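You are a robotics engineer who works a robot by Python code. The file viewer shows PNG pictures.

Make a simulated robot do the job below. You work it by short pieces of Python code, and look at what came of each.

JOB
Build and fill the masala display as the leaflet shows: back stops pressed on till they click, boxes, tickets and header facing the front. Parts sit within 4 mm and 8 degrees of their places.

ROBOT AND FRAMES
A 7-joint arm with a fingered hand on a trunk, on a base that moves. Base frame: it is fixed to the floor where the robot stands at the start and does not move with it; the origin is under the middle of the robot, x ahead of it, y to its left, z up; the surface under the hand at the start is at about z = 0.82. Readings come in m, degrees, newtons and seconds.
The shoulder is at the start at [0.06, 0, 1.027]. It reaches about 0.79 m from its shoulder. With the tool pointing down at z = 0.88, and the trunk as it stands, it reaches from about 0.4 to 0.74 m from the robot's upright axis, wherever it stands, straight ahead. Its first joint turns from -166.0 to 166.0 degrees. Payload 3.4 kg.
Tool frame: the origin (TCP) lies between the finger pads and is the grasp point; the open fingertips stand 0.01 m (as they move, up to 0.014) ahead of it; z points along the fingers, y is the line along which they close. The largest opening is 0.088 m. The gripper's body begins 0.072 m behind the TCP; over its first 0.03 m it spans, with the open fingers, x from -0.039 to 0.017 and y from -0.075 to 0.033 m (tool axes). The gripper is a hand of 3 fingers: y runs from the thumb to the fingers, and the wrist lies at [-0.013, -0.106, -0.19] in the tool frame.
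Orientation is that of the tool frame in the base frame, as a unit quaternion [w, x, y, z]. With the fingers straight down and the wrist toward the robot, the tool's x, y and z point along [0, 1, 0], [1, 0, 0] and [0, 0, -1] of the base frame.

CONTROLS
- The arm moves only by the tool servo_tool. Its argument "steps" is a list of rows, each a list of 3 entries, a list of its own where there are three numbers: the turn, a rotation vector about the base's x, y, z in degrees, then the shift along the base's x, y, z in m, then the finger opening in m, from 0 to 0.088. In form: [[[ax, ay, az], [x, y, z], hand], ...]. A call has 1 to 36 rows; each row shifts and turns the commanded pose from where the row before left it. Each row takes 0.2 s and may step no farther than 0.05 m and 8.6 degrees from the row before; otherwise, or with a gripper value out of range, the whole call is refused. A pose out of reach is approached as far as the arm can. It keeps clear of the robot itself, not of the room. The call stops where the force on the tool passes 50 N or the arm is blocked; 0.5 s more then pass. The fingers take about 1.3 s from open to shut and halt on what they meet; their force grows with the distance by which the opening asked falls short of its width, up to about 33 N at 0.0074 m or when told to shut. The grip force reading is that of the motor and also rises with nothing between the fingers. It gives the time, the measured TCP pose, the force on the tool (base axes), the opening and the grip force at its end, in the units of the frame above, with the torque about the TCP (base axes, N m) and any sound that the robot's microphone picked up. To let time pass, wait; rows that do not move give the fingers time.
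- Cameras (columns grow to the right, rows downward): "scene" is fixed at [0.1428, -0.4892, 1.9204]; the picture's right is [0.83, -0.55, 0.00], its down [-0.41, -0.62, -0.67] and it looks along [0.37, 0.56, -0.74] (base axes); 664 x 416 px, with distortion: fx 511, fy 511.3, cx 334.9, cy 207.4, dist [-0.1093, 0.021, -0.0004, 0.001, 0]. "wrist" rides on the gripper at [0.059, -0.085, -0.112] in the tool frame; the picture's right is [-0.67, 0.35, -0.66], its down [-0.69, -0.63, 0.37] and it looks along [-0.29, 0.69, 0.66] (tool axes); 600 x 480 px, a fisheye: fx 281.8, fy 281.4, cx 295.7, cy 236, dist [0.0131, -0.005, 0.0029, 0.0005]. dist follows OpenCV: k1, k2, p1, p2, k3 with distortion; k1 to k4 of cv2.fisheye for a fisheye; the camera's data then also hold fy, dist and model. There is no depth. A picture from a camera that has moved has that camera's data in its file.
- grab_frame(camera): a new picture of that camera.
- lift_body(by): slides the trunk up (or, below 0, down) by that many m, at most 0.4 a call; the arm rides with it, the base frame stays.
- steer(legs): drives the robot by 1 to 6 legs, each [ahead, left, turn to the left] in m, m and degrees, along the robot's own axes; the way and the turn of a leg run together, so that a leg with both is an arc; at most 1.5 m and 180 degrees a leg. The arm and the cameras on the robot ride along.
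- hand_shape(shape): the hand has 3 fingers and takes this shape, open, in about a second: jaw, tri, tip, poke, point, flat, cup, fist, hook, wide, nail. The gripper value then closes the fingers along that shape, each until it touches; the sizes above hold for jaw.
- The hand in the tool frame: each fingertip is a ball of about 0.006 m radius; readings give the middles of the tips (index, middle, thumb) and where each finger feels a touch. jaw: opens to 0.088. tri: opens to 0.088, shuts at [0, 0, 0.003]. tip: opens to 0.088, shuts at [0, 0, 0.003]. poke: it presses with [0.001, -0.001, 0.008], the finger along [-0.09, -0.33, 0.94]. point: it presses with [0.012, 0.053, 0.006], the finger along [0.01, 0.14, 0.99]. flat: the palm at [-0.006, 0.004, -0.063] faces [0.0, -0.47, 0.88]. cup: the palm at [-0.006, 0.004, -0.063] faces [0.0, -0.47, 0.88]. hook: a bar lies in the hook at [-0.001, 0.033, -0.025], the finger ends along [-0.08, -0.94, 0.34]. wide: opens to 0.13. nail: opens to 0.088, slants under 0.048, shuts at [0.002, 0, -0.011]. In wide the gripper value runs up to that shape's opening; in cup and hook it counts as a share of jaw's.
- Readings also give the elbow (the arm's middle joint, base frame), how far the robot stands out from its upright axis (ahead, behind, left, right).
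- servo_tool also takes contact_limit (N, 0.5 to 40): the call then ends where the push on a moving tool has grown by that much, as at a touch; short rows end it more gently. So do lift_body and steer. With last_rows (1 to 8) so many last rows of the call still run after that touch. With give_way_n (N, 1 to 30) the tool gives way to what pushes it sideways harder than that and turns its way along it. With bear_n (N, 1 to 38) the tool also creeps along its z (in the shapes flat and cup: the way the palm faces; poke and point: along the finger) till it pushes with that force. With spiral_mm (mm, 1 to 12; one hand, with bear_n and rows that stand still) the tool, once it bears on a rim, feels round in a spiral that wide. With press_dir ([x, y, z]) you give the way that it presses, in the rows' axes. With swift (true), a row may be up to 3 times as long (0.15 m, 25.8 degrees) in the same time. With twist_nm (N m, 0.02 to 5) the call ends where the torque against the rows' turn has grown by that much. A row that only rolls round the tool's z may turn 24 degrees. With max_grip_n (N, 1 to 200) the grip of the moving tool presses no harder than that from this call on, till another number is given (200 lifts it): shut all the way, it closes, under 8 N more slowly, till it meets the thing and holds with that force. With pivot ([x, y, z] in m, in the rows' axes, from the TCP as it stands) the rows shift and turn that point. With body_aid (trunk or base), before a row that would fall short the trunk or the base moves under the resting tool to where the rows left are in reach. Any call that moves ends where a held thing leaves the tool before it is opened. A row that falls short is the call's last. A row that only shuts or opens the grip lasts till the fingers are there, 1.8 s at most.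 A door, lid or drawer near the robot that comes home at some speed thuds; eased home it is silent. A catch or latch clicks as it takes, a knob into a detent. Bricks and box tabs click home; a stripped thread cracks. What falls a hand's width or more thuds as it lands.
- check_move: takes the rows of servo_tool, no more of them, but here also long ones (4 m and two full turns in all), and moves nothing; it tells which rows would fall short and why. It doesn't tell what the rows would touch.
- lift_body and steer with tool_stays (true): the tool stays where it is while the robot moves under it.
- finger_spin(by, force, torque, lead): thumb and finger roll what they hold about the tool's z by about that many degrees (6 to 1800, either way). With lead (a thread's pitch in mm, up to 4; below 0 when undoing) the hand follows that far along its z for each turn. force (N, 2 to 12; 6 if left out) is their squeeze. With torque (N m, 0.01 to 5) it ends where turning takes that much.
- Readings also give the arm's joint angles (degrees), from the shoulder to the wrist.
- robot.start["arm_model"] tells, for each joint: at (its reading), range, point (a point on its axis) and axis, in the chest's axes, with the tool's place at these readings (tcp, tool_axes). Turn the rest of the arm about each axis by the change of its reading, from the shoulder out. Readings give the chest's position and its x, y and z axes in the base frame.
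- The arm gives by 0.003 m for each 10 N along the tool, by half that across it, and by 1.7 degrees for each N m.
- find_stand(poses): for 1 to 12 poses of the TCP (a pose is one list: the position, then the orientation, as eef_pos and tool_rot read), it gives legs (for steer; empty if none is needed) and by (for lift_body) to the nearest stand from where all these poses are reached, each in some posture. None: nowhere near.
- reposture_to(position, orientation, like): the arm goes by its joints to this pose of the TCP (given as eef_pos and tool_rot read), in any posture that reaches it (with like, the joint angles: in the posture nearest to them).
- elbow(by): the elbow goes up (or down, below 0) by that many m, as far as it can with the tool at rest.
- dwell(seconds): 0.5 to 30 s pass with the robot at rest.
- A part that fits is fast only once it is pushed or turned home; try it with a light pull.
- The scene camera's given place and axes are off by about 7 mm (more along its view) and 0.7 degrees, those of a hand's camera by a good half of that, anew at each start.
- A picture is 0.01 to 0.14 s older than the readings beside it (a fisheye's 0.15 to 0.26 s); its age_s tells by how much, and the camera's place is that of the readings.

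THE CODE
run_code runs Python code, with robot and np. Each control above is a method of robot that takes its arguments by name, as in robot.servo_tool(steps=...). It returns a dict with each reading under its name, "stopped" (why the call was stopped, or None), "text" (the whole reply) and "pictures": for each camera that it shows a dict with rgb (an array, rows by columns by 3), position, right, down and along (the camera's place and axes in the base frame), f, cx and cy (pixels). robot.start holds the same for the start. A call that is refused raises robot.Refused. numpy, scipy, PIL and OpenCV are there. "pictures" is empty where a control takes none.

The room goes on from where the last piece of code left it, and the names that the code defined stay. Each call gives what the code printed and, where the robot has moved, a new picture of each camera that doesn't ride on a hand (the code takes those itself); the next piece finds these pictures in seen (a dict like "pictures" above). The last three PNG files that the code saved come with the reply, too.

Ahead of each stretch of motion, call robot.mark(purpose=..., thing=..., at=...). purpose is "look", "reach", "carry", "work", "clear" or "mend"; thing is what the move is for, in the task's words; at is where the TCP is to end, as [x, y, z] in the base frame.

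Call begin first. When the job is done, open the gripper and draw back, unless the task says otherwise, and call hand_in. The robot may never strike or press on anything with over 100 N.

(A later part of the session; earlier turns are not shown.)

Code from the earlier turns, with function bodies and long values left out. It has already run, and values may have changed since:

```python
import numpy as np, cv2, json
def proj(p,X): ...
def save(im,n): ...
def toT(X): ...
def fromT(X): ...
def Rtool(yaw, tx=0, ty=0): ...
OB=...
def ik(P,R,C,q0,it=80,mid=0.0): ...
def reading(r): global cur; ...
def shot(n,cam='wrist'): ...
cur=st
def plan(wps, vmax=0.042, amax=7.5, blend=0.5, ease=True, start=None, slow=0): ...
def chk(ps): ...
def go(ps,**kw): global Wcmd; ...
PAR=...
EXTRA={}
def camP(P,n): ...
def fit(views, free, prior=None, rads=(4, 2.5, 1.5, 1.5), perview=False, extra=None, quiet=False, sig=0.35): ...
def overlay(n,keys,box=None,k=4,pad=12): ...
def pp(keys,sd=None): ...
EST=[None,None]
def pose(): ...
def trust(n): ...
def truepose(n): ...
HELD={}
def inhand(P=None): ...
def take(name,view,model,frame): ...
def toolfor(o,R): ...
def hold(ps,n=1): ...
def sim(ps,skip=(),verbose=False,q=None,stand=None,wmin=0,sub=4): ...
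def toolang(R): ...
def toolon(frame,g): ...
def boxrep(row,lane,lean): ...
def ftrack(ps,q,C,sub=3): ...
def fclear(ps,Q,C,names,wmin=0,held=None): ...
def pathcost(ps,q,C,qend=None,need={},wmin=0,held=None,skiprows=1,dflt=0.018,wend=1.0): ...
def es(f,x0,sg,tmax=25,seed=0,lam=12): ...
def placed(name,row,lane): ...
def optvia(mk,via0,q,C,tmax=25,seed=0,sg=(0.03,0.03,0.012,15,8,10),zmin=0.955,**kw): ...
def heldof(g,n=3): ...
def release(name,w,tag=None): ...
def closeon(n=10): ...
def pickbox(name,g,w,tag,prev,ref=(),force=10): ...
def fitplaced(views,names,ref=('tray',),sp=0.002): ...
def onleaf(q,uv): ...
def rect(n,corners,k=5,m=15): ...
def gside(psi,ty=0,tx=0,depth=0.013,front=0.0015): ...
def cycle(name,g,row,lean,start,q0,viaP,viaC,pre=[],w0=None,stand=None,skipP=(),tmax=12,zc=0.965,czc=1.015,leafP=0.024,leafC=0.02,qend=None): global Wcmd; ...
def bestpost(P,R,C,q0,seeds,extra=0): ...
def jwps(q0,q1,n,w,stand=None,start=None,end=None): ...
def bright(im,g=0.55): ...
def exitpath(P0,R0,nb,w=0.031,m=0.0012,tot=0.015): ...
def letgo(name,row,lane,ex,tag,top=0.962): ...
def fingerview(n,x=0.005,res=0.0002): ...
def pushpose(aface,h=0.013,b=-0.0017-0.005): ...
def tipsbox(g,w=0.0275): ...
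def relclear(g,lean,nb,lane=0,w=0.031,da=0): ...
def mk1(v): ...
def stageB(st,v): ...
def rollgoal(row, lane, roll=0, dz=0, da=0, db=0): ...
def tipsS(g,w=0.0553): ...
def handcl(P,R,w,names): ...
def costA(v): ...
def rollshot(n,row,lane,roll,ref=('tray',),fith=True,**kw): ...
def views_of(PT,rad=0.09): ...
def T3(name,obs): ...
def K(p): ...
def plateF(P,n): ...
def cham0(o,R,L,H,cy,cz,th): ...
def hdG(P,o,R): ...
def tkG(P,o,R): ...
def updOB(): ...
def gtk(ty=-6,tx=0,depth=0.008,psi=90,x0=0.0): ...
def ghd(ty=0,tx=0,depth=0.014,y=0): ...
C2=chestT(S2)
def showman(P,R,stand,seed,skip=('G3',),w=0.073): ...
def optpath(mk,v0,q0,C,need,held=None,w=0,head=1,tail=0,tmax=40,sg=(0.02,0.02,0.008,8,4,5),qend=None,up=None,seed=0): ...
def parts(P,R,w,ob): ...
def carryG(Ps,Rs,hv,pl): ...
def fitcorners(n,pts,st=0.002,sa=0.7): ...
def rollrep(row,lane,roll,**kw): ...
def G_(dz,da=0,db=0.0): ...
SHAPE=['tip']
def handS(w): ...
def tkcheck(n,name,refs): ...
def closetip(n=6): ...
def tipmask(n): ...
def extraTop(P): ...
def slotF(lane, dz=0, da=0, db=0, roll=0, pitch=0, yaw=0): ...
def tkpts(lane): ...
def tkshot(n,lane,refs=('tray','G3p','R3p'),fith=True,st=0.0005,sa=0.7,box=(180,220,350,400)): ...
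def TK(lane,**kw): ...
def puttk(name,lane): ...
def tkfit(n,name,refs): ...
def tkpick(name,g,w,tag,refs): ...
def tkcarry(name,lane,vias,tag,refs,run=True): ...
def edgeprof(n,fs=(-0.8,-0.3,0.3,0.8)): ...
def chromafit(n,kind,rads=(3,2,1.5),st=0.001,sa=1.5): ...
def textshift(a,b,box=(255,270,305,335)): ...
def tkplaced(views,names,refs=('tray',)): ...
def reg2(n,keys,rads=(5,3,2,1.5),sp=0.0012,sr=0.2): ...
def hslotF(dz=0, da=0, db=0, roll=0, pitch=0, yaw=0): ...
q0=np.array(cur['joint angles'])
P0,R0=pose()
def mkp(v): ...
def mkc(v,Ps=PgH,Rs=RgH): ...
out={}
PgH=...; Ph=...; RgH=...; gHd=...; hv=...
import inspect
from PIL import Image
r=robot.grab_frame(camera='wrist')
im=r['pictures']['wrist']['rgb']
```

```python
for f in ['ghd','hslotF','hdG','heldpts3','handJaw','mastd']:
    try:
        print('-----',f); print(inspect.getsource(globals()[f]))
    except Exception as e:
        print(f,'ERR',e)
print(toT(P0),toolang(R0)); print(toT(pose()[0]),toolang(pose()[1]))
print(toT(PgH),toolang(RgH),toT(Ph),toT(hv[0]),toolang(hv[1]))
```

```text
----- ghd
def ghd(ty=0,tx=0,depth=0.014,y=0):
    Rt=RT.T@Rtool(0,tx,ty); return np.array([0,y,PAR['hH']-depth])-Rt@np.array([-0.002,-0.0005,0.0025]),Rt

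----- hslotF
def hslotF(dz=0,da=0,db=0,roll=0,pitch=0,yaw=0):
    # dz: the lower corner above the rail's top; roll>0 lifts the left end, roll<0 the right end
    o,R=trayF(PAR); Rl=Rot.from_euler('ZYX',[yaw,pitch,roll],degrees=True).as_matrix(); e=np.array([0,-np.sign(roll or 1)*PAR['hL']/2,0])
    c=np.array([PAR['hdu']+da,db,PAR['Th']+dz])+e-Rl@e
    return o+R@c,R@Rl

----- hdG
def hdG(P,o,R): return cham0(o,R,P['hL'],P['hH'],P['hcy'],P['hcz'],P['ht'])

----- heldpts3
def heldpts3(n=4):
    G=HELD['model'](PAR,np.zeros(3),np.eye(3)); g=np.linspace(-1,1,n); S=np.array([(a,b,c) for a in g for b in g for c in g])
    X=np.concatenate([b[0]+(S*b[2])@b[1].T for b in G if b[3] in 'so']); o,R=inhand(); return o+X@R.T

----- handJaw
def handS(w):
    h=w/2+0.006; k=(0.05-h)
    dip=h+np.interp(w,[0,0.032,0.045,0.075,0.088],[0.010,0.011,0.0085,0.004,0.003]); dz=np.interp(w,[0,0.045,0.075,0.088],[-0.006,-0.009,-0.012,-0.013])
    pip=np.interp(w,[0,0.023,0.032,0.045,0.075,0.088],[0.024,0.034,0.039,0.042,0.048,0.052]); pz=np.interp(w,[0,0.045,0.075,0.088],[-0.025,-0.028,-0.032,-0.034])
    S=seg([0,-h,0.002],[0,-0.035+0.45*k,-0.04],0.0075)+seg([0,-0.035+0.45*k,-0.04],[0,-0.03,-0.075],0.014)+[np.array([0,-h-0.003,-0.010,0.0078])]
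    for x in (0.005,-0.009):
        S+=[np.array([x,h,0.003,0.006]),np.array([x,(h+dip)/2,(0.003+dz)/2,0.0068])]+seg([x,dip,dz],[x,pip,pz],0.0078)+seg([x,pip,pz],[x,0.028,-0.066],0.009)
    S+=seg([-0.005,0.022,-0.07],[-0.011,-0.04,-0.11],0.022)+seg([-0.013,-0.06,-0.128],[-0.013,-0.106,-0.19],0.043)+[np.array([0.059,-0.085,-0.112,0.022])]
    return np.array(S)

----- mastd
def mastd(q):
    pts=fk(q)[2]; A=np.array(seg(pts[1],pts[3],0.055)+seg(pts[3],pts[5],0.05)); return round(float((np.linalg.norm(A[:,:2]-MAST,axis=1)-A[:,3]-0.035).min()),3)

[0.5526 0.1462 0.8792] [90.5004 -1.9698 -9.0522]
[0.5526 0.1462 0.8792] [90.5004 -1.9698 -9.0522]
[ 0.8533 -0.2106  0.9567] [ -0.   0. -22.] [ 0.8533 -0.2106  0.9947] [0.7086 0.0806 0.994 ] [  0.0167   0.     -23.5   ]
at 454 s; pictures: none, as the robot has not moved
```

```python
P0,R0=pose()
def setH(ty,roll=-1.5):
    global gHd,PgH,RgH,Ph,hv
    gHd=ghd(ty); PgH,RgH=toolon(plateF(PAR,'HD'),gHd); Ph=PgH+[0,0,0.038]; hv=toolon(hslotF(0.009,0,0,roll),gHd)
vA=[(0.596,0.123,0.939,82.5,4.1,-4.7),(0.752,-0.026,0.983,39.2,0.7,4.2),(0.827,-0.173,0.999,10.4,-1.8,4.3)]
for ty in (5,9,12,15):
    setH(ty); print('ty',ty,np.round(toT(PgH),4),toolang(RgH),np.round(toT(hv[0]),4),toolang(hv[1]))
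    ps=mkp(vA); q=sim(ps)
    dn=plan([(PgH,RgH,0.03)],start=(Ph,RgH)); q=sim(dn,q=q,skip=('HD','HD2'))
    pc=mkc([(0.76,-0.19,1.005,0,0,ty),(0.725,-0.08,1.003,0,0,ty)],PgH,RgH); q=sim(pc,q=q,skip=('HD','HD2'))
    e=toolon(hslotF(-0.0156),gHd); q=sim(plan([(e[0],e[1],0)],start=hv),q=q,skip=('HD','HD2'))
```

```text
ty 5 [ 0.8534 -0.2117  0.9598] [-0.0021 -1.6342  4.998 ] [0.7066 0.0817 0.9981] [0.0167 0.     3.5   ]
sim rows 18 err 0.0002 q [ -25.   49.  -59.   84. -103.  -50.  125.] mast 0.103 lim j4 14 dq 11 min|q6| 31 min|q2| 15 clear [(0.008, 'Y3p'), (0.011, 'R3p'), (0.015, 'R1p'), (0.015, 'TYp')]
sim rows 1 err 0.0 q [-23.  52. -55.  86. -98. -46. 120.] mast 0.114 lim j7 52 dq 5 min|q6| 46 min|q2| 52 clear [(0.113, 'HO'), (0.129, 'leaf'), (0.13, 'table')]
sim rows 23 err 0.0001 q [ -99.   46.  -83.  116. -117.  -31.  166.] mast 0.046 lim j7 6 dq 8 min|q6| 25 min|q2| 23 clear [(0.083, 'R2p'), (0.088, 'Y2p'), (0.092, 'G2p'), (0.1, 'leaf')]
sim rows 1 err 0.0001 q [ -95.   43.  -76.  119. -111.  -25.  160.] mast 0.057 lim j7 12 dq 7 min|q6| 25 min|q2| 43 clear [(0.06, 'R2p'), (0.069, 'Y2p'), (0.069, 'p2')]
ty 9 [ 0.8534 -0.2118  0.9599] [-0.1175 -1.6482  8.9963] [0.7066 0.0815 0.9983] [ 0.0167 -0.      7.5   ]
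sim rows 18 err 0.0002 q [ -22.   49.  -57.   83. -101.  -52.  125.] mast 0.103 lim j4 14 dq 11 min|q6| 31 min|q2| 15 clear [(0.009, 'Y3p'), (0.011, 'R3p'), (0.016, 'R1p'), (0.016, 'TYp')]
sim rows 1 err 0.0 q [-21.  52. -54.  85. -97. -49. 120.] mast 0.114 lim j7 52 dq 5 min|q6| 49 min|q2| 52 clear [(0.113, 'HO'), (0.13, 'table'), (0.135, 'leaf')]
sim rows 23 err 0.0002 q [ -97.   39.  -80.  118. -116.  -27.  164.] mast 0.054 lim j7 8 dq 8 min|q6| 23 min|q2| 19 clear [(0.083, 'R2p'), (0.088, 'Y2p'), (0.092, 'G2p'), (0.1, 'leaf')]
sim rows 1 err 0.0001 q [ -91.   36.  -71.  121. -109.  -20.  155.] mast 0.069 lim j7 17 dq 9 min|q6| 20 min|q2| 36 clear [(0.06, 'R2p'), (0.069, 'Y2p'), (0.069, 'p2')]
ty 12 [ 0.8534 -0.212   0.96  ] [-0.2056 -1.6643 11.9951] [0.7066 0.0813 0.9984] [ 0.0167  0.     10.5   ]
sim rows 19 err 0.0002 q [ -20.   50.  -56.   82. -100.  -54.  125.] mast 0.103 lim j4 14 dq 11 min|q6| 31 min|q2| 15 clear [(0.008, 'Y3p'), (0.011, 'R3p'), (0.015, 'R1p'), (0.015, 'TYp')]
sim rows 1 err 0.0 q [-18.  53. -53.  84. -95. -51. 120.] mast 0.114 lim j7 52 dq 5 min|q6| 51 min|q2| 53 clear [(0.113, 'HO'), (0.13, 'table'), (0.14, 'leaf')]
sim rows 23 err 0.0002 q [ -95.   34.  -76.  120. -116.  -23.  162.] mast 0.063 lim j7 10 dq 8 min|q6| 21 min|q2| 17 clear [(0.083, 'R2p'), (0.088, 'Y2p'), (0.092, 'G2p'), (0.099, 'leaf')]
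sim rows 1 err 0.0001 q [ -86.   30.  -65.  122. -107.  -16.  151.] mast 0.081 lim j7 21 dq 11 min|q6| 16 min|q2| 30 clear [(0.06, 'R2p'), (0.069, 'Y2p'), (0.069, 'p2')]
ty 15 [ 0.8534 -0.2121  0.9601] [-0.2958 -1.6854 14.9938] [0.7066 0.0812 0.9984] [ 0.0167  0.     13.5   ]
sim rows 19 err 0.0002 q [-18.  50. -55.  82. -98. -56. 125.] mast 0.103 lim j4 14 dq 11 min|q6| 31 min|q2| 15 clear [(0.008, 'Y3p'), (0.011, 'R3p'), (0.015, 'R1p'), (0.015, 'TYp')]
sim rows 1 err 0.0 q [-16.  53. -51.  83. -94. -54. 120.] mast 0.114 lim j7 52 dq 5 min|q6| 54 min|q2| 53 clear [(0.113, 'HO'), (0.131, 'table'), (0.141, 'leaf')]
sim rows 23 err 0.0001 q [ -91.   28.  -72.  121. -116.  -19.  159.] mast 0.074 lim j7 13 dq 8 min|q6| 19 min|q2| 15 clear [(0.083, 'R2p'), (0.089, 'Y2p'), (0.092, 'G2p'), (0.099, 'leaf')]
sim rows 1 err 0.0001 q [ -79.   24.  -58.  123. -103.  -13.  144.] mast 0.095 lim j4 24 dq 15 min|q6| 13 min|q2| 24 clear [(0.06, 'R2p'), (0.069, 'Y2p'), (0.069, 'p2')]
at 454 s; pictures: none, as the robot has not moved
```

```python
setH(10)
def mkp(v):
    ws=[0.06,0.075,0.088]
    wps=[(P0+fromT([-0.001,0,0.02]),R0,0.060),(P0+fromT([-0.001,0,0.055]),R0,0.060)]+[(fromT(x[:3]),Rtool(*x[3:]),w) for x,w in zip(v,ws)]+[(Ph,RgH,0.088)]
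    return plan(wps,vmax=0.036,amax=7.5,blend=0.4,start=(P0,R0),slow=1)
need={'Y3p':0.012,'R3p':0.014,'R1p':0.016,'R2p':0.018,'Y1p':0.016,'Y2p':0.018,'G2p':0.02,'G1p':0.02,'G3p':0.02,'leaf':0.035,'HD':0.015,'HD2':0.014}
vA2=optpath(mkp,[(0.596,0.123,0.945,82.5,4.1,-4.7),(0.752,-0.026,0.990,39.2,0.7,6),(0.827,-0.173,1.002,10.4,-1.8,9)],np.array(cur['joint angles']),C2,need,head=3,tail=1,tmax=30)
ps=mkp(vA2); q=sim(ps,verbose=True); chk(ps)
```

```text
es 300 325 -> 153 s 0.16
[(0.588, 0.142, 0.942, 84.778, 3.585, -7.166), (0.74, -0.048, 0.98, 41.043, 6.514, 9.197), (0.798, -0.173, 0.996, 12.603, -1.152, 9.685)]
[0.552 0.146 0.899] [-69.  21. -32. 133. -84. -32.  40.] 0.0001 [(0.009, 'Y3p'), (0.012, 'R3p')]
[0.557 0.146 0.93 ] [-70.  15. -35. 133. -95. -31.  51.] 0.0001 [(0.012, 'R3p'), (0.015, 'Y3p')]
[0.585 0.139 0.941] [-66.  16. -37. 130. -93. -36.  51.] 0.0002 [(0.014, 'R3p'), (0.018, 'Y3p')]
[0.609 0.115 0.947] [-62.  17. -39. 130. -93. -39.  53.] 0.0002 [(0.019, 'R1p'), (0.019, 'R3p')]
[0.631 0.088 0.953] [-58.  18. -42. 129. -93. -42.  56.] 0.0002 [(0.024, 'R1p'), (0.026, 'R2p')]
[0.653 0.06  0.958] [-54.  19. -44. 127. -94. -45.  60.] 0.0 [(0.029, 'G2p'), (0.03, 'G1p')]
[0.675 0.033 0.964] [-51.  21. -46. 125. -95. -48.  64.] 0.0 [(0.034, 'G2p'), (0.041, 'G1p')]
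[0.698 0.005 0.969] [-47.  23. -48. 121. -95. -50.  69.] 0.0 [(0.042, 'G2p'), (0.057, 'G1p')]
[ 0.72  -0.023  0.975] [-43.  26. -49. 118. -95. -53.  74.] 0.0 [(0.063, 'G2p'), (0.076, 'p1')]
[ 0.74  -0.051  0.98 ] [-39.  29. -51. 114. -95. -55.  80.] 0.0 [(0.063, 'leaf'), (0.089, 'G2p')]
[ 0.756 -0.083  0.984] [-36.  31. -52. 110. -96. -55.  87.] 0.0 [(0.045, 'leaf'), (0.087, 'HD')]
[ 0.771 -0.115  0.989] [-34.  34. -54. 107. -98. -54.  94.] 0.0 [(0.04, 'leaf'), (0.054, 'HD')]
[ 0.786 -0.147  0.993] [-31.  37. -56. 103. -99. -54. 101.] 0.0 [(0.023, 'HD2'), (0.037, 'HD')]
[ 0.805 -0.176  0.996] [ -28.   41.  -57.   97. -100.  -54.  109.] 0.0 [(0.015, 'HD2'), (0.035, 'HD')]
[ 0.826 -0.192  0.997] [ -26.   45.  -57.   91. -100.  -54.  116.] 0.0 [(0.024, 'HD2'), (0.04, 'HD')]
[ 0.84  -0.203  0.997] [ -24.   47.  -58.   87. -100.  -54.  120.] 0.0002 [(0.035, 'HD2'), (0.049, 'HD')]
[ 0.849 -0.209  0.998] [ -22.   49.  -58.   84. -100.  -54.  123.] 0.0001 [(0.037, 'HD2'), (0.055, 'HD')]
[ 0.853 -0.212  0.998] [ -22.   50.  -58.   83. -100.  -54.  125.] 0.0001 [(0.037, 'HD2'), (0.057, 'HD')]
sim rows 18 err 0.0002 q [ -22.   50.  -58.   83. -100.  -54.  125.] mast 0.103 lim j4 14 dq 11 min|q6| 31 min|q2| 15 clear [(0.009, 'Y3p'), (0.012, 'R3p'), (0.015, 'HD2'), (0.016, 'TYp')]
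check: every row is in reach
fingertips at the last pose, as now bent (base frame): [[0.912, 0.068, 0.991], [0.882, 0.043, 1.034], [0.844, 0.046, 0.994]]
at 454 s; pictures: scene
```

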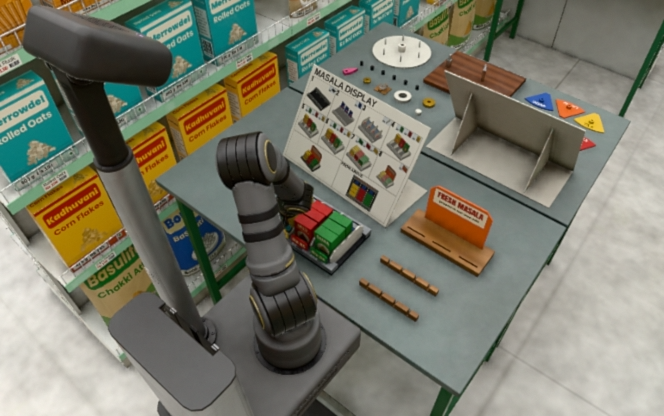

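```python
robot.mark(purpose='reach',thing='header',at=[float(x) for x in PgH])
r=go(hold(ps,1))
r=reading(robot.hand_shape(shape='jaw')); SHAPE[0]='jaw'; Wcmd=0.088
print(cur['text'])
EST[0]=None
shot('w133'); shot('s133','scene')
save(overlay('w133',['HD','HO'],(0,0,600,480),2),'a.png')
```

```text
t 458.3 stop None T [ 0.8547 -0.2136  0.9954] F [-0.7, -0.1, -0.8] M [-0.02, 0.01, -0.01] w 0.0821 g 0.1 q [-21.1, 50.3, -57.1, 82.8, -99.4, -53.9, 123.7]
    joints allow a turn about the tool's z of: [30.0, -60.0]
   off aim mm [ 1.2 -1.7 -2.5] deg [ 0.01 -0.19  0.29]
t 459.2 stop None T [ 0.8546 -0.2132  0.9956] F [0.0, 0.2, 0.4] M [-0.01, 0.03, -0.03] w 0.078 g 0.0 q [-21.2, 50.2, -57.1, 82.9, -99.3, -53.8, 123.6]
time_s: 459.2
eef_pos: [0.8789, 0.0575, 0.9956]
tool_rot: [-0.078, 0.584, 0.807, 0.041]
contact_force: [0.0, 0.2, 0.4]
moment: [-0.01, 0.03, -0.03]
width: 0.078
grasp_force: 0.0
shape: jaw
fingertips: [[0.0043, 0.0486, 0.0029], [-0.0084, 0.0427, 0.0042], [-0.0003, -0.0497, 0.0014]]
joint angles: [-21.2, 50.2, -57.1, 82.9, -99.3, -53.8, 123.6]
elbow: [0.5084, 0.0796, 1.2628]
trunk travel left (down, up): [-0.585, 0.005]
robot x, y, heading: [0.2709, -0.0496, 17.9]
stands out: [0.675, 0.264, 0.275, 0.264]
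chest position: [0.2705, -0.0478, 1.112]
chest axes: [[0.9532, 0.3025, 0.0], [-0.3025, 0.9532, -0.0005], [-0.0001, 0.0005, 1.0]]
at 459 s; pictures: scene, a.png
```

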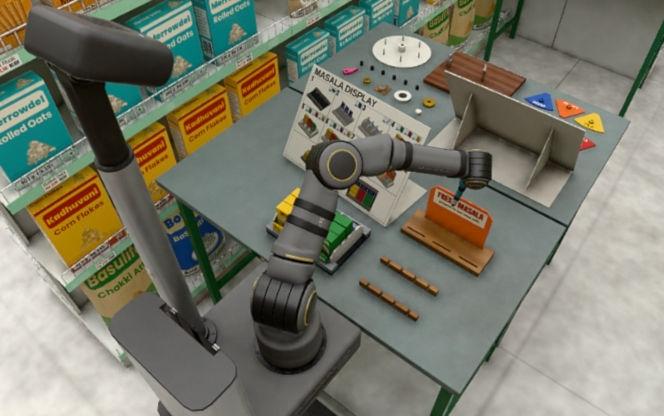

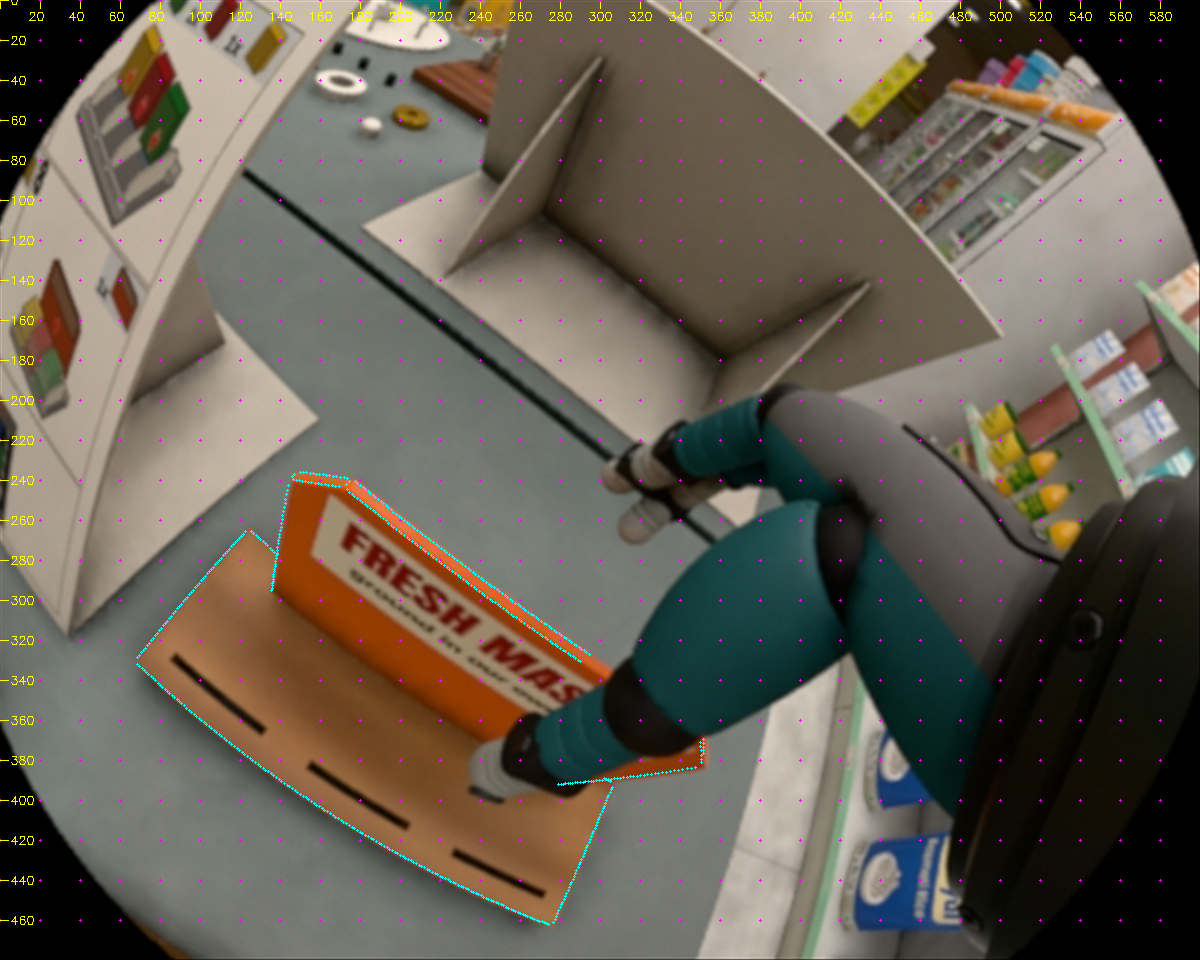

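```python
free=['HDu','HDv','HDa','HDYa']; pri={k:(PAR[k],np.radians(0.5) if k.endswith('a') else 0.001) for k in free}
print({k:round(PAR[k],4) for k in ('hL','hH','ht','hcy','hcz')})
sd=fit({'w133':['HD','HO']},free,pri,rads=(5,3,2,1.5),perview=True); pp(free,sd); pp(['w133_%d'%i for i in range(6)]); updOB(); trust('w133')
save(overlay('w133',['HD','HO'],(110,220,370,410),5),'a.png')
setH(10); print(np.round(toT(PgH),4),toolang(RgH)); print(np.round(toT(pose()[0]),4),toolang(pose()[1]))
```

```text
{'hL': np.float64(0.1782), 'hH': np.float64(0.1503), 'ht': 0.004, 'hcy': np.float64(0.0191), 'hcz': np.float64(0.0196)}
[('w133', 350, 0.1)]
HDu=849.37(0.34)  HDv=-214.05(0.21)  HDa=0.12(0.09)  HDYa=1.54(0.17)
w133_0=0.04  w133_1=-0.06  w133_2=0.10  w133_3=0.18  w133_4=0.67  w133_5=-0.47
[ 0.8536 -0.2125  0.96  ] [-0.1463 -1.5619  9.9964]
[ 0.8539 -0.2128  0.9974] [ 0.3081 -1.3227 10.0122]
at 459 s; pictures: a.png
```

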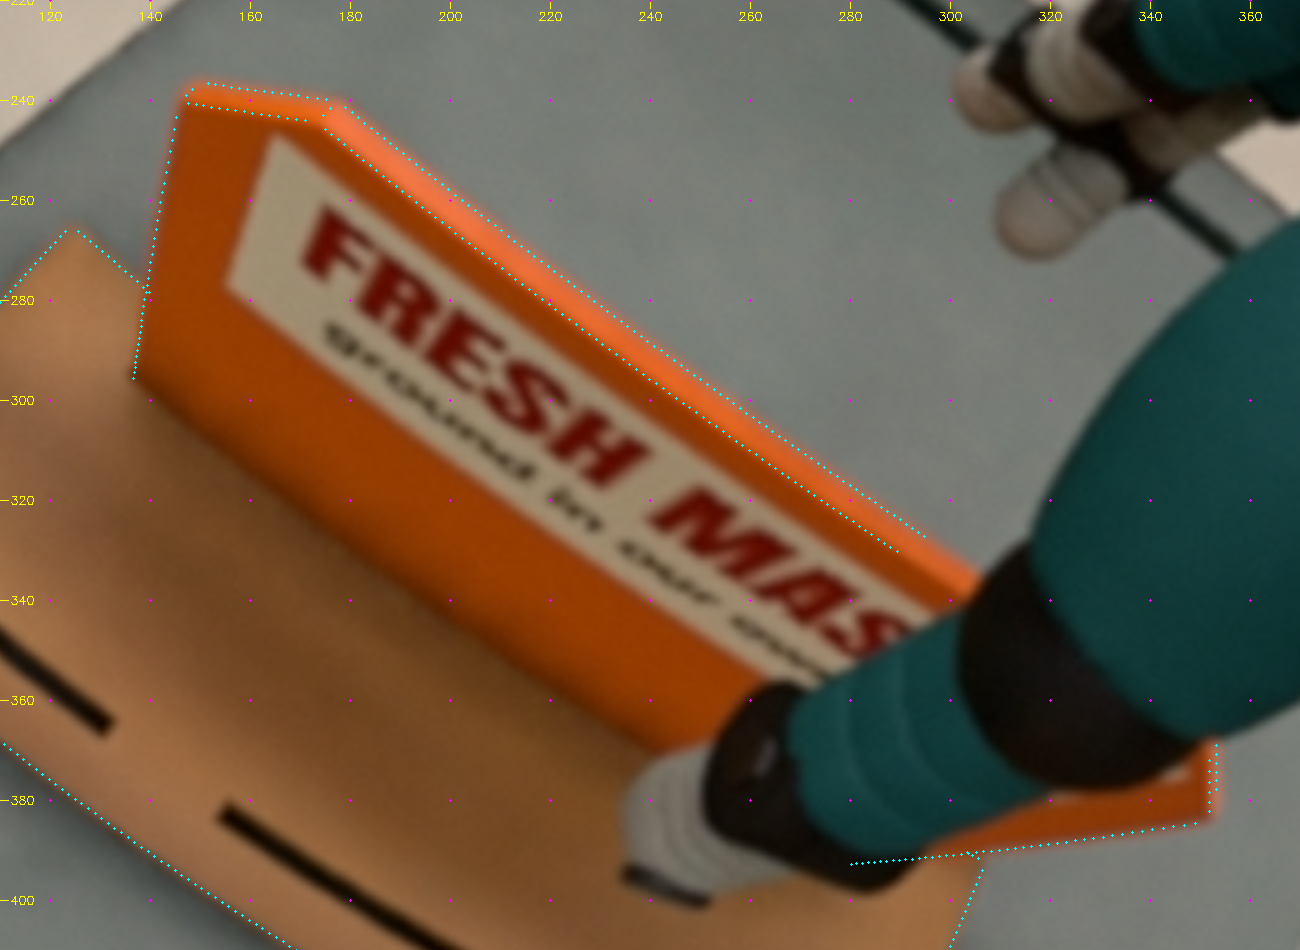

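```python
Pn,Rn=pose()
ps=[(Pn+(PgH-Pn)*t,RgH,w) for t,w in zip((0.15,0.4,0.65,0.85,0.96,1.0),(0.072,0.058,0.044,0.032,0.022,0.018))]
robot.mark(purpose='reach',thing='header',at=[float(x) for x in PgH])
r=go(hold(ps,1)); print(cur['text'].split('shape')[1][:200])
shot('w134')
sd=fit({'w134':['HD','HO']},[],{},rads=(4,2,1.5),perview=True); pp(['w134_%d'%i for i in range(6)]); trust('w134')
Pn,Rn=pose(); print('off grasp mm',np.round(toT(Pn-PgH)*1000,1),toolang(Rn))
save(overlay('w134',['HD','HO'],(110,170,400,440),4),'a.png')
```

```text
t 461.5 stop None T [ 0.8541 -0.2129  0.9592] F [0.1, -0.4, 0.3] M [-0.02, 0.04, 0.0] w 0.0189 g 0.1 q [-19.7, 53.1, -53.8, 84.3, -95.3, -50.8, 119.8]
    joints allow a turn about the tool's z of: [30.0, -60.0]
   off aim mm [ 0.5 -0.4 -0.8] deg [0.54 0.18 0.  ]
: jaw
fingertips: [[0.0048, 0.0136, 0.0031], [-0.0088, 0.0153, 0.0028], [0.0, -0.0151, 0.0019]]
joint angles: [-19.7, 53.1, -53.8, 84.3, -95.3, -50.8, 119.8]
elbow: [0.5222, 0.0823, 1.2494]
joints all
[('w134', 381, 0.13)]
w134_0=-0.01  w134_1=0.00  w134_2=0.12  w134_3=-0.16  w134_4=0.95  w134_5=0.44
off grasp mm [ 0.3  0.1 -0.3] [-0.2843 -1.6958 10.3259]
at 461 s; pictures: scene, a.png
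```

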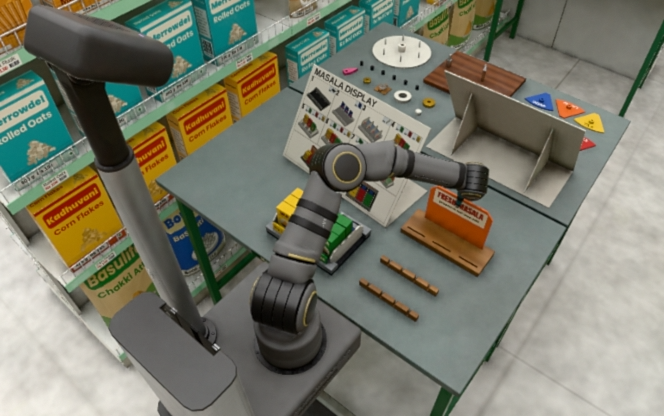

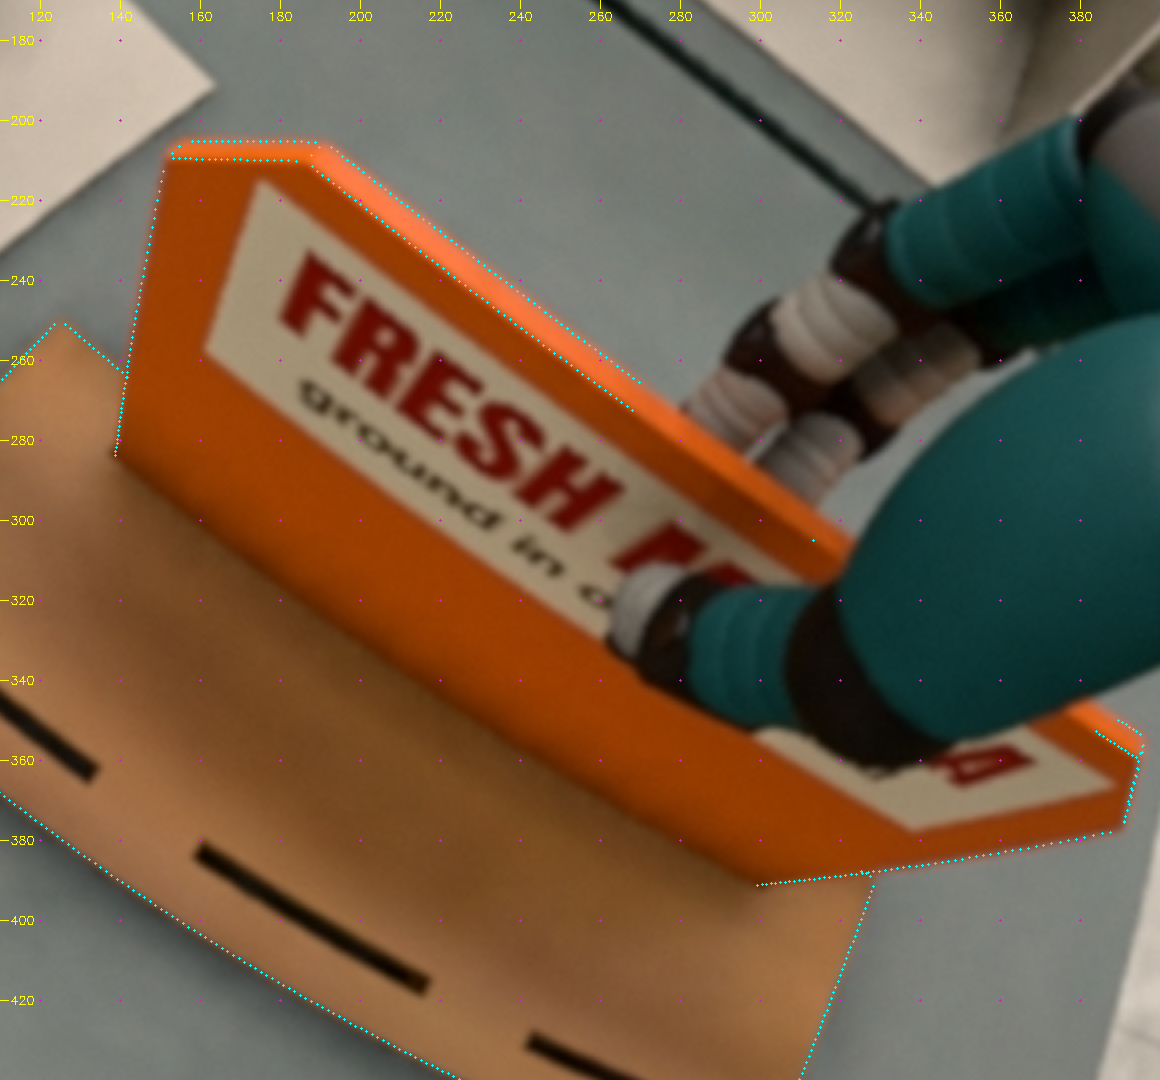

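```python
closeon(7)
print(cur['text'])
shot('w135')
sd=fit({'w135':['HO']},[],{},rads=(4,2,1.5),perview=True); pp(['w135_%d'%i for i in range(6)])
free=['HDu','HDv','HDa','HDYa']; pri={k:(PAR[k],np.radians(1.5) if k.endswith('a') else 0.001) for k in free}
sd=fit({'w135':['HD','HO']},free,pri,rads=(5,3,2,1.5),perview=True); pp(free,sd); pp(['w135_%d'%i for i in range(6)]); trust('w135')
save(overlay('w135',['HD','HO'],(110,170,410,440),4),'a.png')
```

```text
t 462.9 stop None T [ 0.8542 -0.2127  0.9593] F [-0.5, -0.6, 0.2] M [0.04, 0.04, -0.02] w 0.0 g 7.1 q [-19.7, 53.1, -53.8, 84.3, -95.3, -50.8, 119.8]
    mean force: [-0.02, -0.08, 0.31] | touch: [[0.0039, -0.0014, 0.0038], -, [0.0007, -0.0051, 0.0015]] | joints allow a turn about the tool's z of: [30.0, -60.0]
t 463.4 stop None T [ 0.8541 -0.213   0.9596] F [0.5, -1.0, -0.3] M [0.0, 0.0, -0.03] w 0.0 g 6.6 q [-19.7, 53.1, -53.8, 84.3, -95.3, -50.8, 119.9]
    mean force: [-0.22, -0.1, 0.5] | touch: [[0.0054, -0.0014, 0.0036], [-0.0088, -0.0008, 0.002], [-0.0005, -0.0045, 0.0028]] | joints allow a turn about the tool's z of: [30.0, -60.0]
time_s: 463.4
eef_pos: [0.8784, 0.0575, 0.9596]
tool_rot: [-0.081, 0.589, 0.803, 0.042]
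contact_force: [0.5, -1.0, -0.3]
mean force: [-0.22, -0.1, 0.5]
moment: [0.0, 0.0, -0.03]
width: 0.0
grasp_force: 6.6
shape: jaw
fingertips: [[0.0048, 0.004, 0.0038], [-0.0089, 0.0043, 0.0021], [0.0004, -0.0098, 0.0032]]
touch: [[0.0054, -0.0014, 0.0036], [-0.0088, -0.0008, 0.002], [-0.0005, -0.0045, 0.0028]]
joint angles: [-19.7, 53.1, -53.8, 84.3, -95.3, -50.8, 119.9]
elbow: [0.5222, 0.0823, 1.2494]
joints allow a turn about the tool's z of: [30.0, -60.0]
trunk travel left (down, up): [-0.585, 0.005]
robot x, y, heading: [0.2709, -0.0496, 17.9]
stands out: [0.652, 0.264, 0.275, 0.264]
chest position: [0.2704, -0.0478, 1.112]
chest axes: [[0.9532, 0.3024, 0.0], [-0.3024, 0.9532, -0.0005], [-0.0002, 0.0005, 1.0]]
[('w135', 189, 0.1)]
w135_0=0.07  w135_1=0.03  w135_2=0.13  w135_3=-0.07  w135_4=0.76  w135_5=0.20
[('w135', 307, 0.13)]
HDu=847.56(0.30)  HDv=-214.09(0.20)  HDa=0.24(0.10)  HDYa=2.50(0.16)
w135_0=0.03  w135_1=0.01  w135_2=0.14  w135_3=-0.12  w135_4=0.89  w135_5=0.11
at 463 s; pictures: scene, a.png
```

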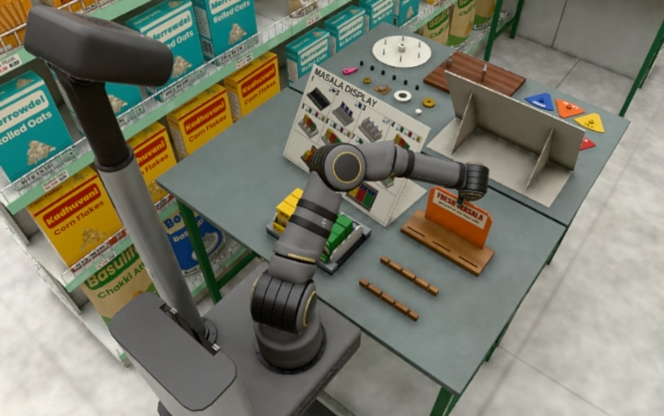

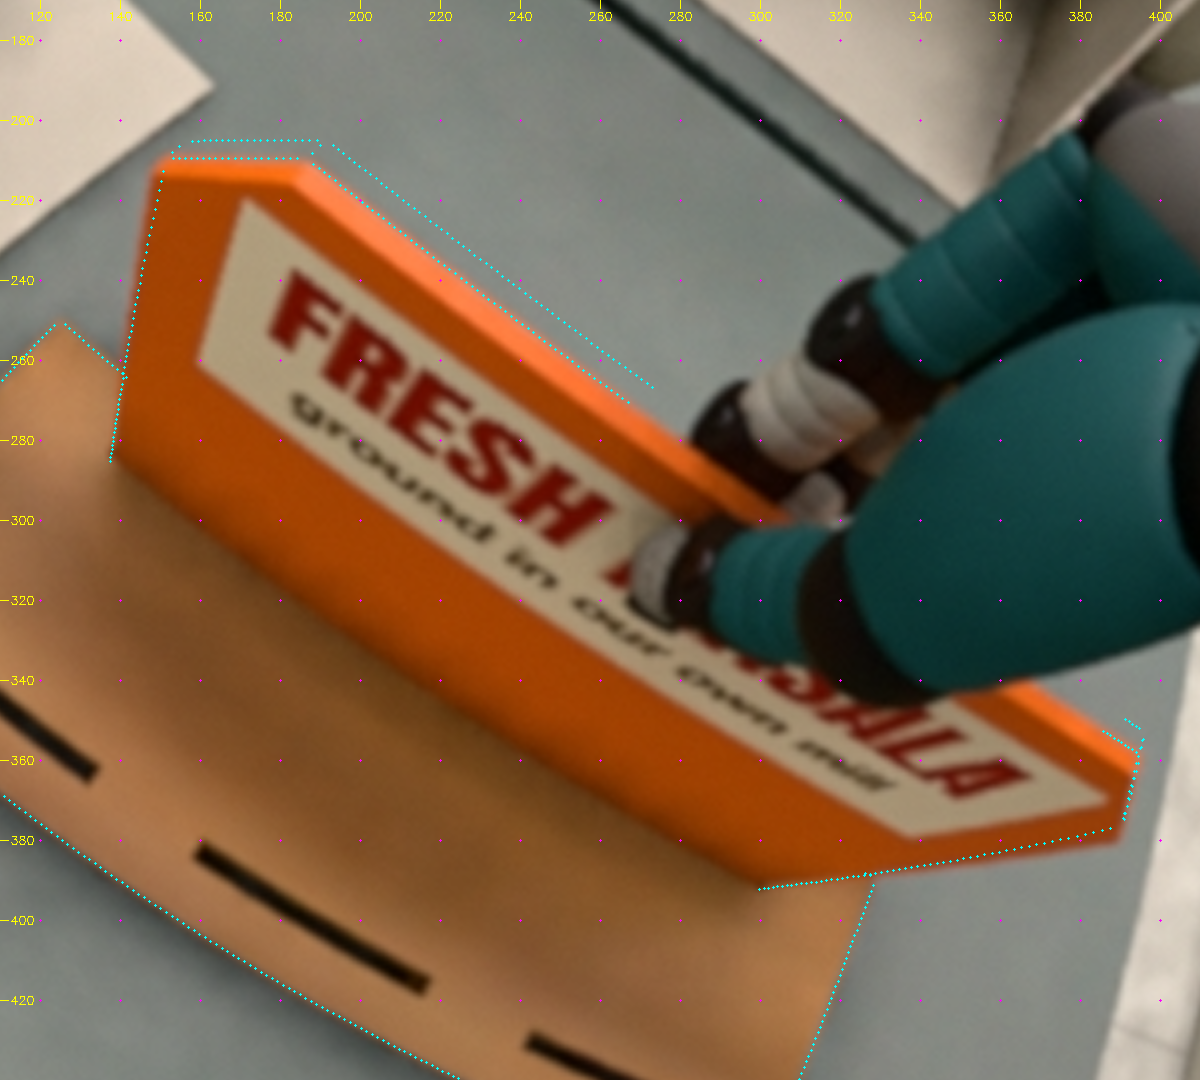

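```python
PAR.update(HDu=0.8494,HDv=-0.2141,HDa=0.002,HDYa=np.radians(0.1))
pri={k:(PAR[k],np.radians(1.0) if k.endswith('a') else 0.001) for k in free}
sd=fit({'w135':['HD','HO']},free,pri,rads=(2.5,2,1.5),perview=True); pp(free,sd); pp(['w135_%d'%i for i in range(6)]); trust('w135')
save(overlay('w135',['HD','HO'],(110,170,410,440),4),'a.png')
take('HD','w135',hdG,plateF(PAR,'HD')); EXTRA.pop('HD'); OB.pop('HD2',None)
print(np.round(inhand()[0]*1000,1))
Pn,Rn=pose(); hv=toolfor(*hslotF(0.009,0,0,-1.2)); print(np.round(toT(hv[0]),4),toolang(hv[1]))
pc=mkc([(0.76,-0.19,1.005,0,0,10),(0.725,-0.08,1.003,0,0,10)],Pn,Rn); q=sim(pc,verbose=True)
```

```text
[('w135', 380, 0.13)]
HDu=849.37(0.24)  HDv=-214.37(0.18)  HDa=0.43(0.07)  HDYa=0.33(0.14)
w135_0=0.00  w135_1=-0.02  w135_2=0.13  w135_3=-0.20  w135_4=0.97  w135_5=0.31
[-26.8  -0.5 136.5]
[0.7098 0.081  0.9978] [-0.6799 -1.3243  9.1306]
[ 0.854 -0.212  0.963] [-20.  53. -54.  84. -96. -51. 121.] 0.0 [(-0.007, 'H-HO'), (0.004, 'H-table')]
[ 0.854 -0.212  0.968] [-20.  52. -55.  84. -96. -51. 121.] 0.0 [(-0.008, 'H-HO'), (0.009, 'H-table')]
[ 0.854 -0.212  0.975] [-21.  52. -55.  84. -97. -52. 122.] 0.0 [(-0.002, 'H-HO'), (0.016, 'H-table')]
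[ 0.854 -0.212  0.983] [-21.  51. -56.  84. -98. -52. 123.] 0.0 [(0.006, 'H-HO'), (0.024, 'H-table')]
[ 0.854 -0.212  0.99 ] [-21.  51. -57.  83. -99. -53. 124.] 0.0 [(0.013, 'H-HO'), (0.031, 'H-table')]
[ 0.843 -0.21   0.997] [-23.  48. -58.  87. -99. -53. 123.] 0.0001 [(0.02, 'H-HO'), (0.038, 'H-table')]
[ 0.821 -0.205  1.002] [ -27.   43.  -59.   94. -100.  -51.  120.] 0.0 [(0.025, 'H-HO'), (0.043, 'H-table')]
[ 0.797 -0.199  1.004] [ -32.   38.  -61.  102. -100.  -48.  116.] 0.0 [(0.026, 'H-HO'), (0.044, 'H-table')]
[ 0.774 -0.192  1.004] [ -36.   33.  -64.  109. -100.  -45.  113.] 0.0 [(0.027, 'H-HO'), (0.045, 'H-table')]
[ 0.757 -0.177  1.005] [ -42.   29.  -66.  114. -101.  -42.  112.] 0.0 [(0.032, 'H-HO'), (0.04, 'H-leaf')]
[ 0.749 -0.154  1.004] [ -48.   26.  -68.  118. -103.  -38.  114.] 0.0 [(0.033, 'H-leaf'), (0.037, 'H-HO')]
[ 0.741 -0.13   1.004] [ -55.   23.  -70.  121. -104.  -34.  117.] 0.0 [(0.028, 'H-railB'), (0.038, 'H-leaf')]
[ 0.733 -0.106  1.003] [ -62.   21.  -72.  123. -106.  -30.  121.] 0.0 [(0.022, 'H-railB'), (0.033, 'H-d1')]
[ 0.727 -0.082  1.003] [ -69.   20.  -74.  125. -108.  -27.  125.] 0.0 [(0.018, 'H-railB'), (0.027, 'H-d1')]
[ 0.724 -0.057  1.003] [ -75.   21.  -76.  125. -110.  -25.  131.] 0.0 [(0.017, 'H-railB'), (0.024, 'H-d1')]
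[ 0.723 -0.032  1.004] [ -80.   23.  -77.  124. -111.  -24.  137.] 0.0 [(0.016, 'H-railB'), (0.022, 'H-d2')]
[ 0.722 -0.007  1.004] [ -84.   26.  -78.  123. -112.  -25.  143.] 0.0 [(0.016, 'H-railB'), (0.022, 'H-d1')]
[0.72  0.018 1.005] [ -88.   30.  -79.  121. -113.  -26.  149.] 0.0 [(0.016, 'H-railB'), (0.018, 'H-d2')]
[0.719 0.043 1.005] [ -90.   34.  -79.  119. -114.  -27.  155.] 0.0 [(0.017, 'H-d3'), (0.017, 'H-railB')]
[0.717 0.061 1.004] [ -92.   36.  -79.  118. -115.  -28.  159.] 0.0002 [(0.014, 'H-d1'), (0.015, 'H-railB')]
[0.714 0.072 1.001] [ -93.   38.  -78.  117. -115.  -28.  161.] 0.0001 [(0.011, 'H-d1'), (0.011, 'H-d2')]
[0.711 0.078 0.999] [ -94.   38.  -78.  117. -115.  -28.  162.] 0.0 [(0.008, 'H-d2'), (0.009, 'H-d3')]
[0.71  0.081 0.998] [ -95.   39.  -78.  117. -115.  -28.  163.] 0.0 [(0.007, 'H-d2'), (0.007, 'H-d3')]
sim rows 23 err 0.0002 q [ -95.   39.  -78.  117. -115.  -28.  163.] mast 0.06 lim j7 9 dq 8 min|q6| 24 min|q2| 20 clear [(-0.008, 'H-HO'), (0.004, 'H-table'), (0.007, 'H-d2'), (0.007, 'H-d3')]
at 463 s; pictures: a.png
```

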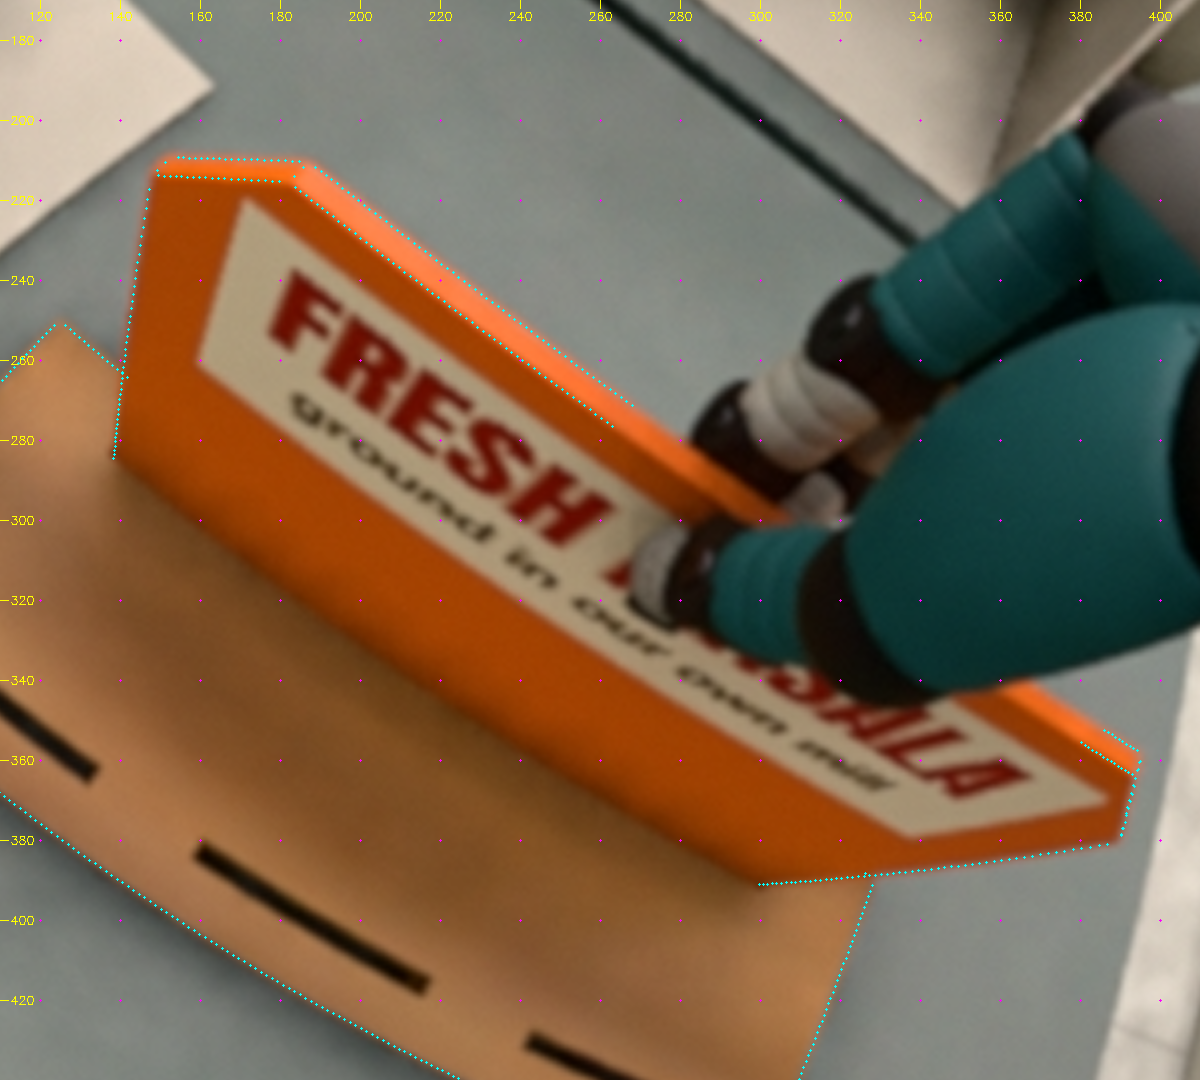

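```python
robot.mark(purpose='carry',thing='header',at=[float(x) for x in hv[0]])
ps=[(Pn+[0,0,z],Rn,0.0) for z in (0.002,0.006,0.012,0.019,0.026,0.032)]+[(Pn+fromT([-0.004,0.001,0.038]),Rn,0.0),(Pn+fromT([-0.010,0.002,0.042]),Rn,0.0)]
r=go(hold(ps,2)); print(cur['text'])
shot('w136'); textshift('w135','w136',(170,235,260,320))
sd=fit({'w136':['HO']},[],{},rads=(4,2,1.5),perview=True); pp(['w136_%d'%i for i in range(6)]); HELD['view']='w136'
save(overlay('w136',['H','HO'],(100,170,410,460),4),'a.png')
```

```text
t 465.6 stop None T [ 0.8448 -0.2108  1.001 ] F [-0.1, -0.1, -0.9] M [0.01, 0.01, 0.0] w 0.0 g 6.8 q [-22.7, 48.0, -57.7, 85.9, -100.2, -53.5, 123.4]
    mean force: [-0.36, -0.27, -0.46] | touch: [[0.0047, 0.0014, 0.0044], [-0.009, -0.0004, 0.003], [0.0007, -0.003, 0.0028]] | joints allow a turn about the tool's z of: [30.0, -70.0]
   off aim mm [ 0.9 -0.3 -0.9] deg [0.13 0.17 0.08]
time_s: 465.6
eef_pos: [0.8688, 0.0568, 1.001]
tool_rot: [-0.083, 0.588, 0.804, 0.041]
contact_force: [-0.1, -0.1, -0.9]
mean force: [-0.36, -0.27, -0.46]
moment: [0.01, 0.01, 0.0]
width: 0.0
grasp_force: 6.8
shape: jaw
fingertips: [[0.0052, 0.0043, 0.0045], [-0.009, 0.0056, 0.0019], [0.0005, -0.0085, 0.0032]]
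touch: [[0.0047, 0.0014, 0.0044], [-0.009, -0.0004, 0.003], [0.0007, -0.003, 0.0028]]
joint angles: [-22.7, 48.0, -57.7, 85.9, -100.2, -53.5, 123.4]
elbow: [0.5054, 0.0809, 1.2714]
joints allow a turn about the tool's z of: [30.0, -70.0]
trunk travel left (down, up): [-0.585, 0.005]
robot x, y, heading: [0.2709, -0.0496, 17.9]
stands out: [0.642, 0.264, 0.275, 0.264]
chest position: [0.2706, -0.0478, 1.112]
chest axes: [[0.9532, 0.3025, -0.0001], [-0.3025, 0.9532, -0.0005], [0.0, 0.0005, 1.0]]
text shift px [ 0.3  -2.19] rot 1.5 cc 0.873
[('w136', 153, 0.1)]
w136_0=0.02  w136_1=0.09  w136_2=0.09  w136_3=-0.49  w136_4=-0.06  w136_5=-0.52
at 466 s; pictures: scene, a.png
```

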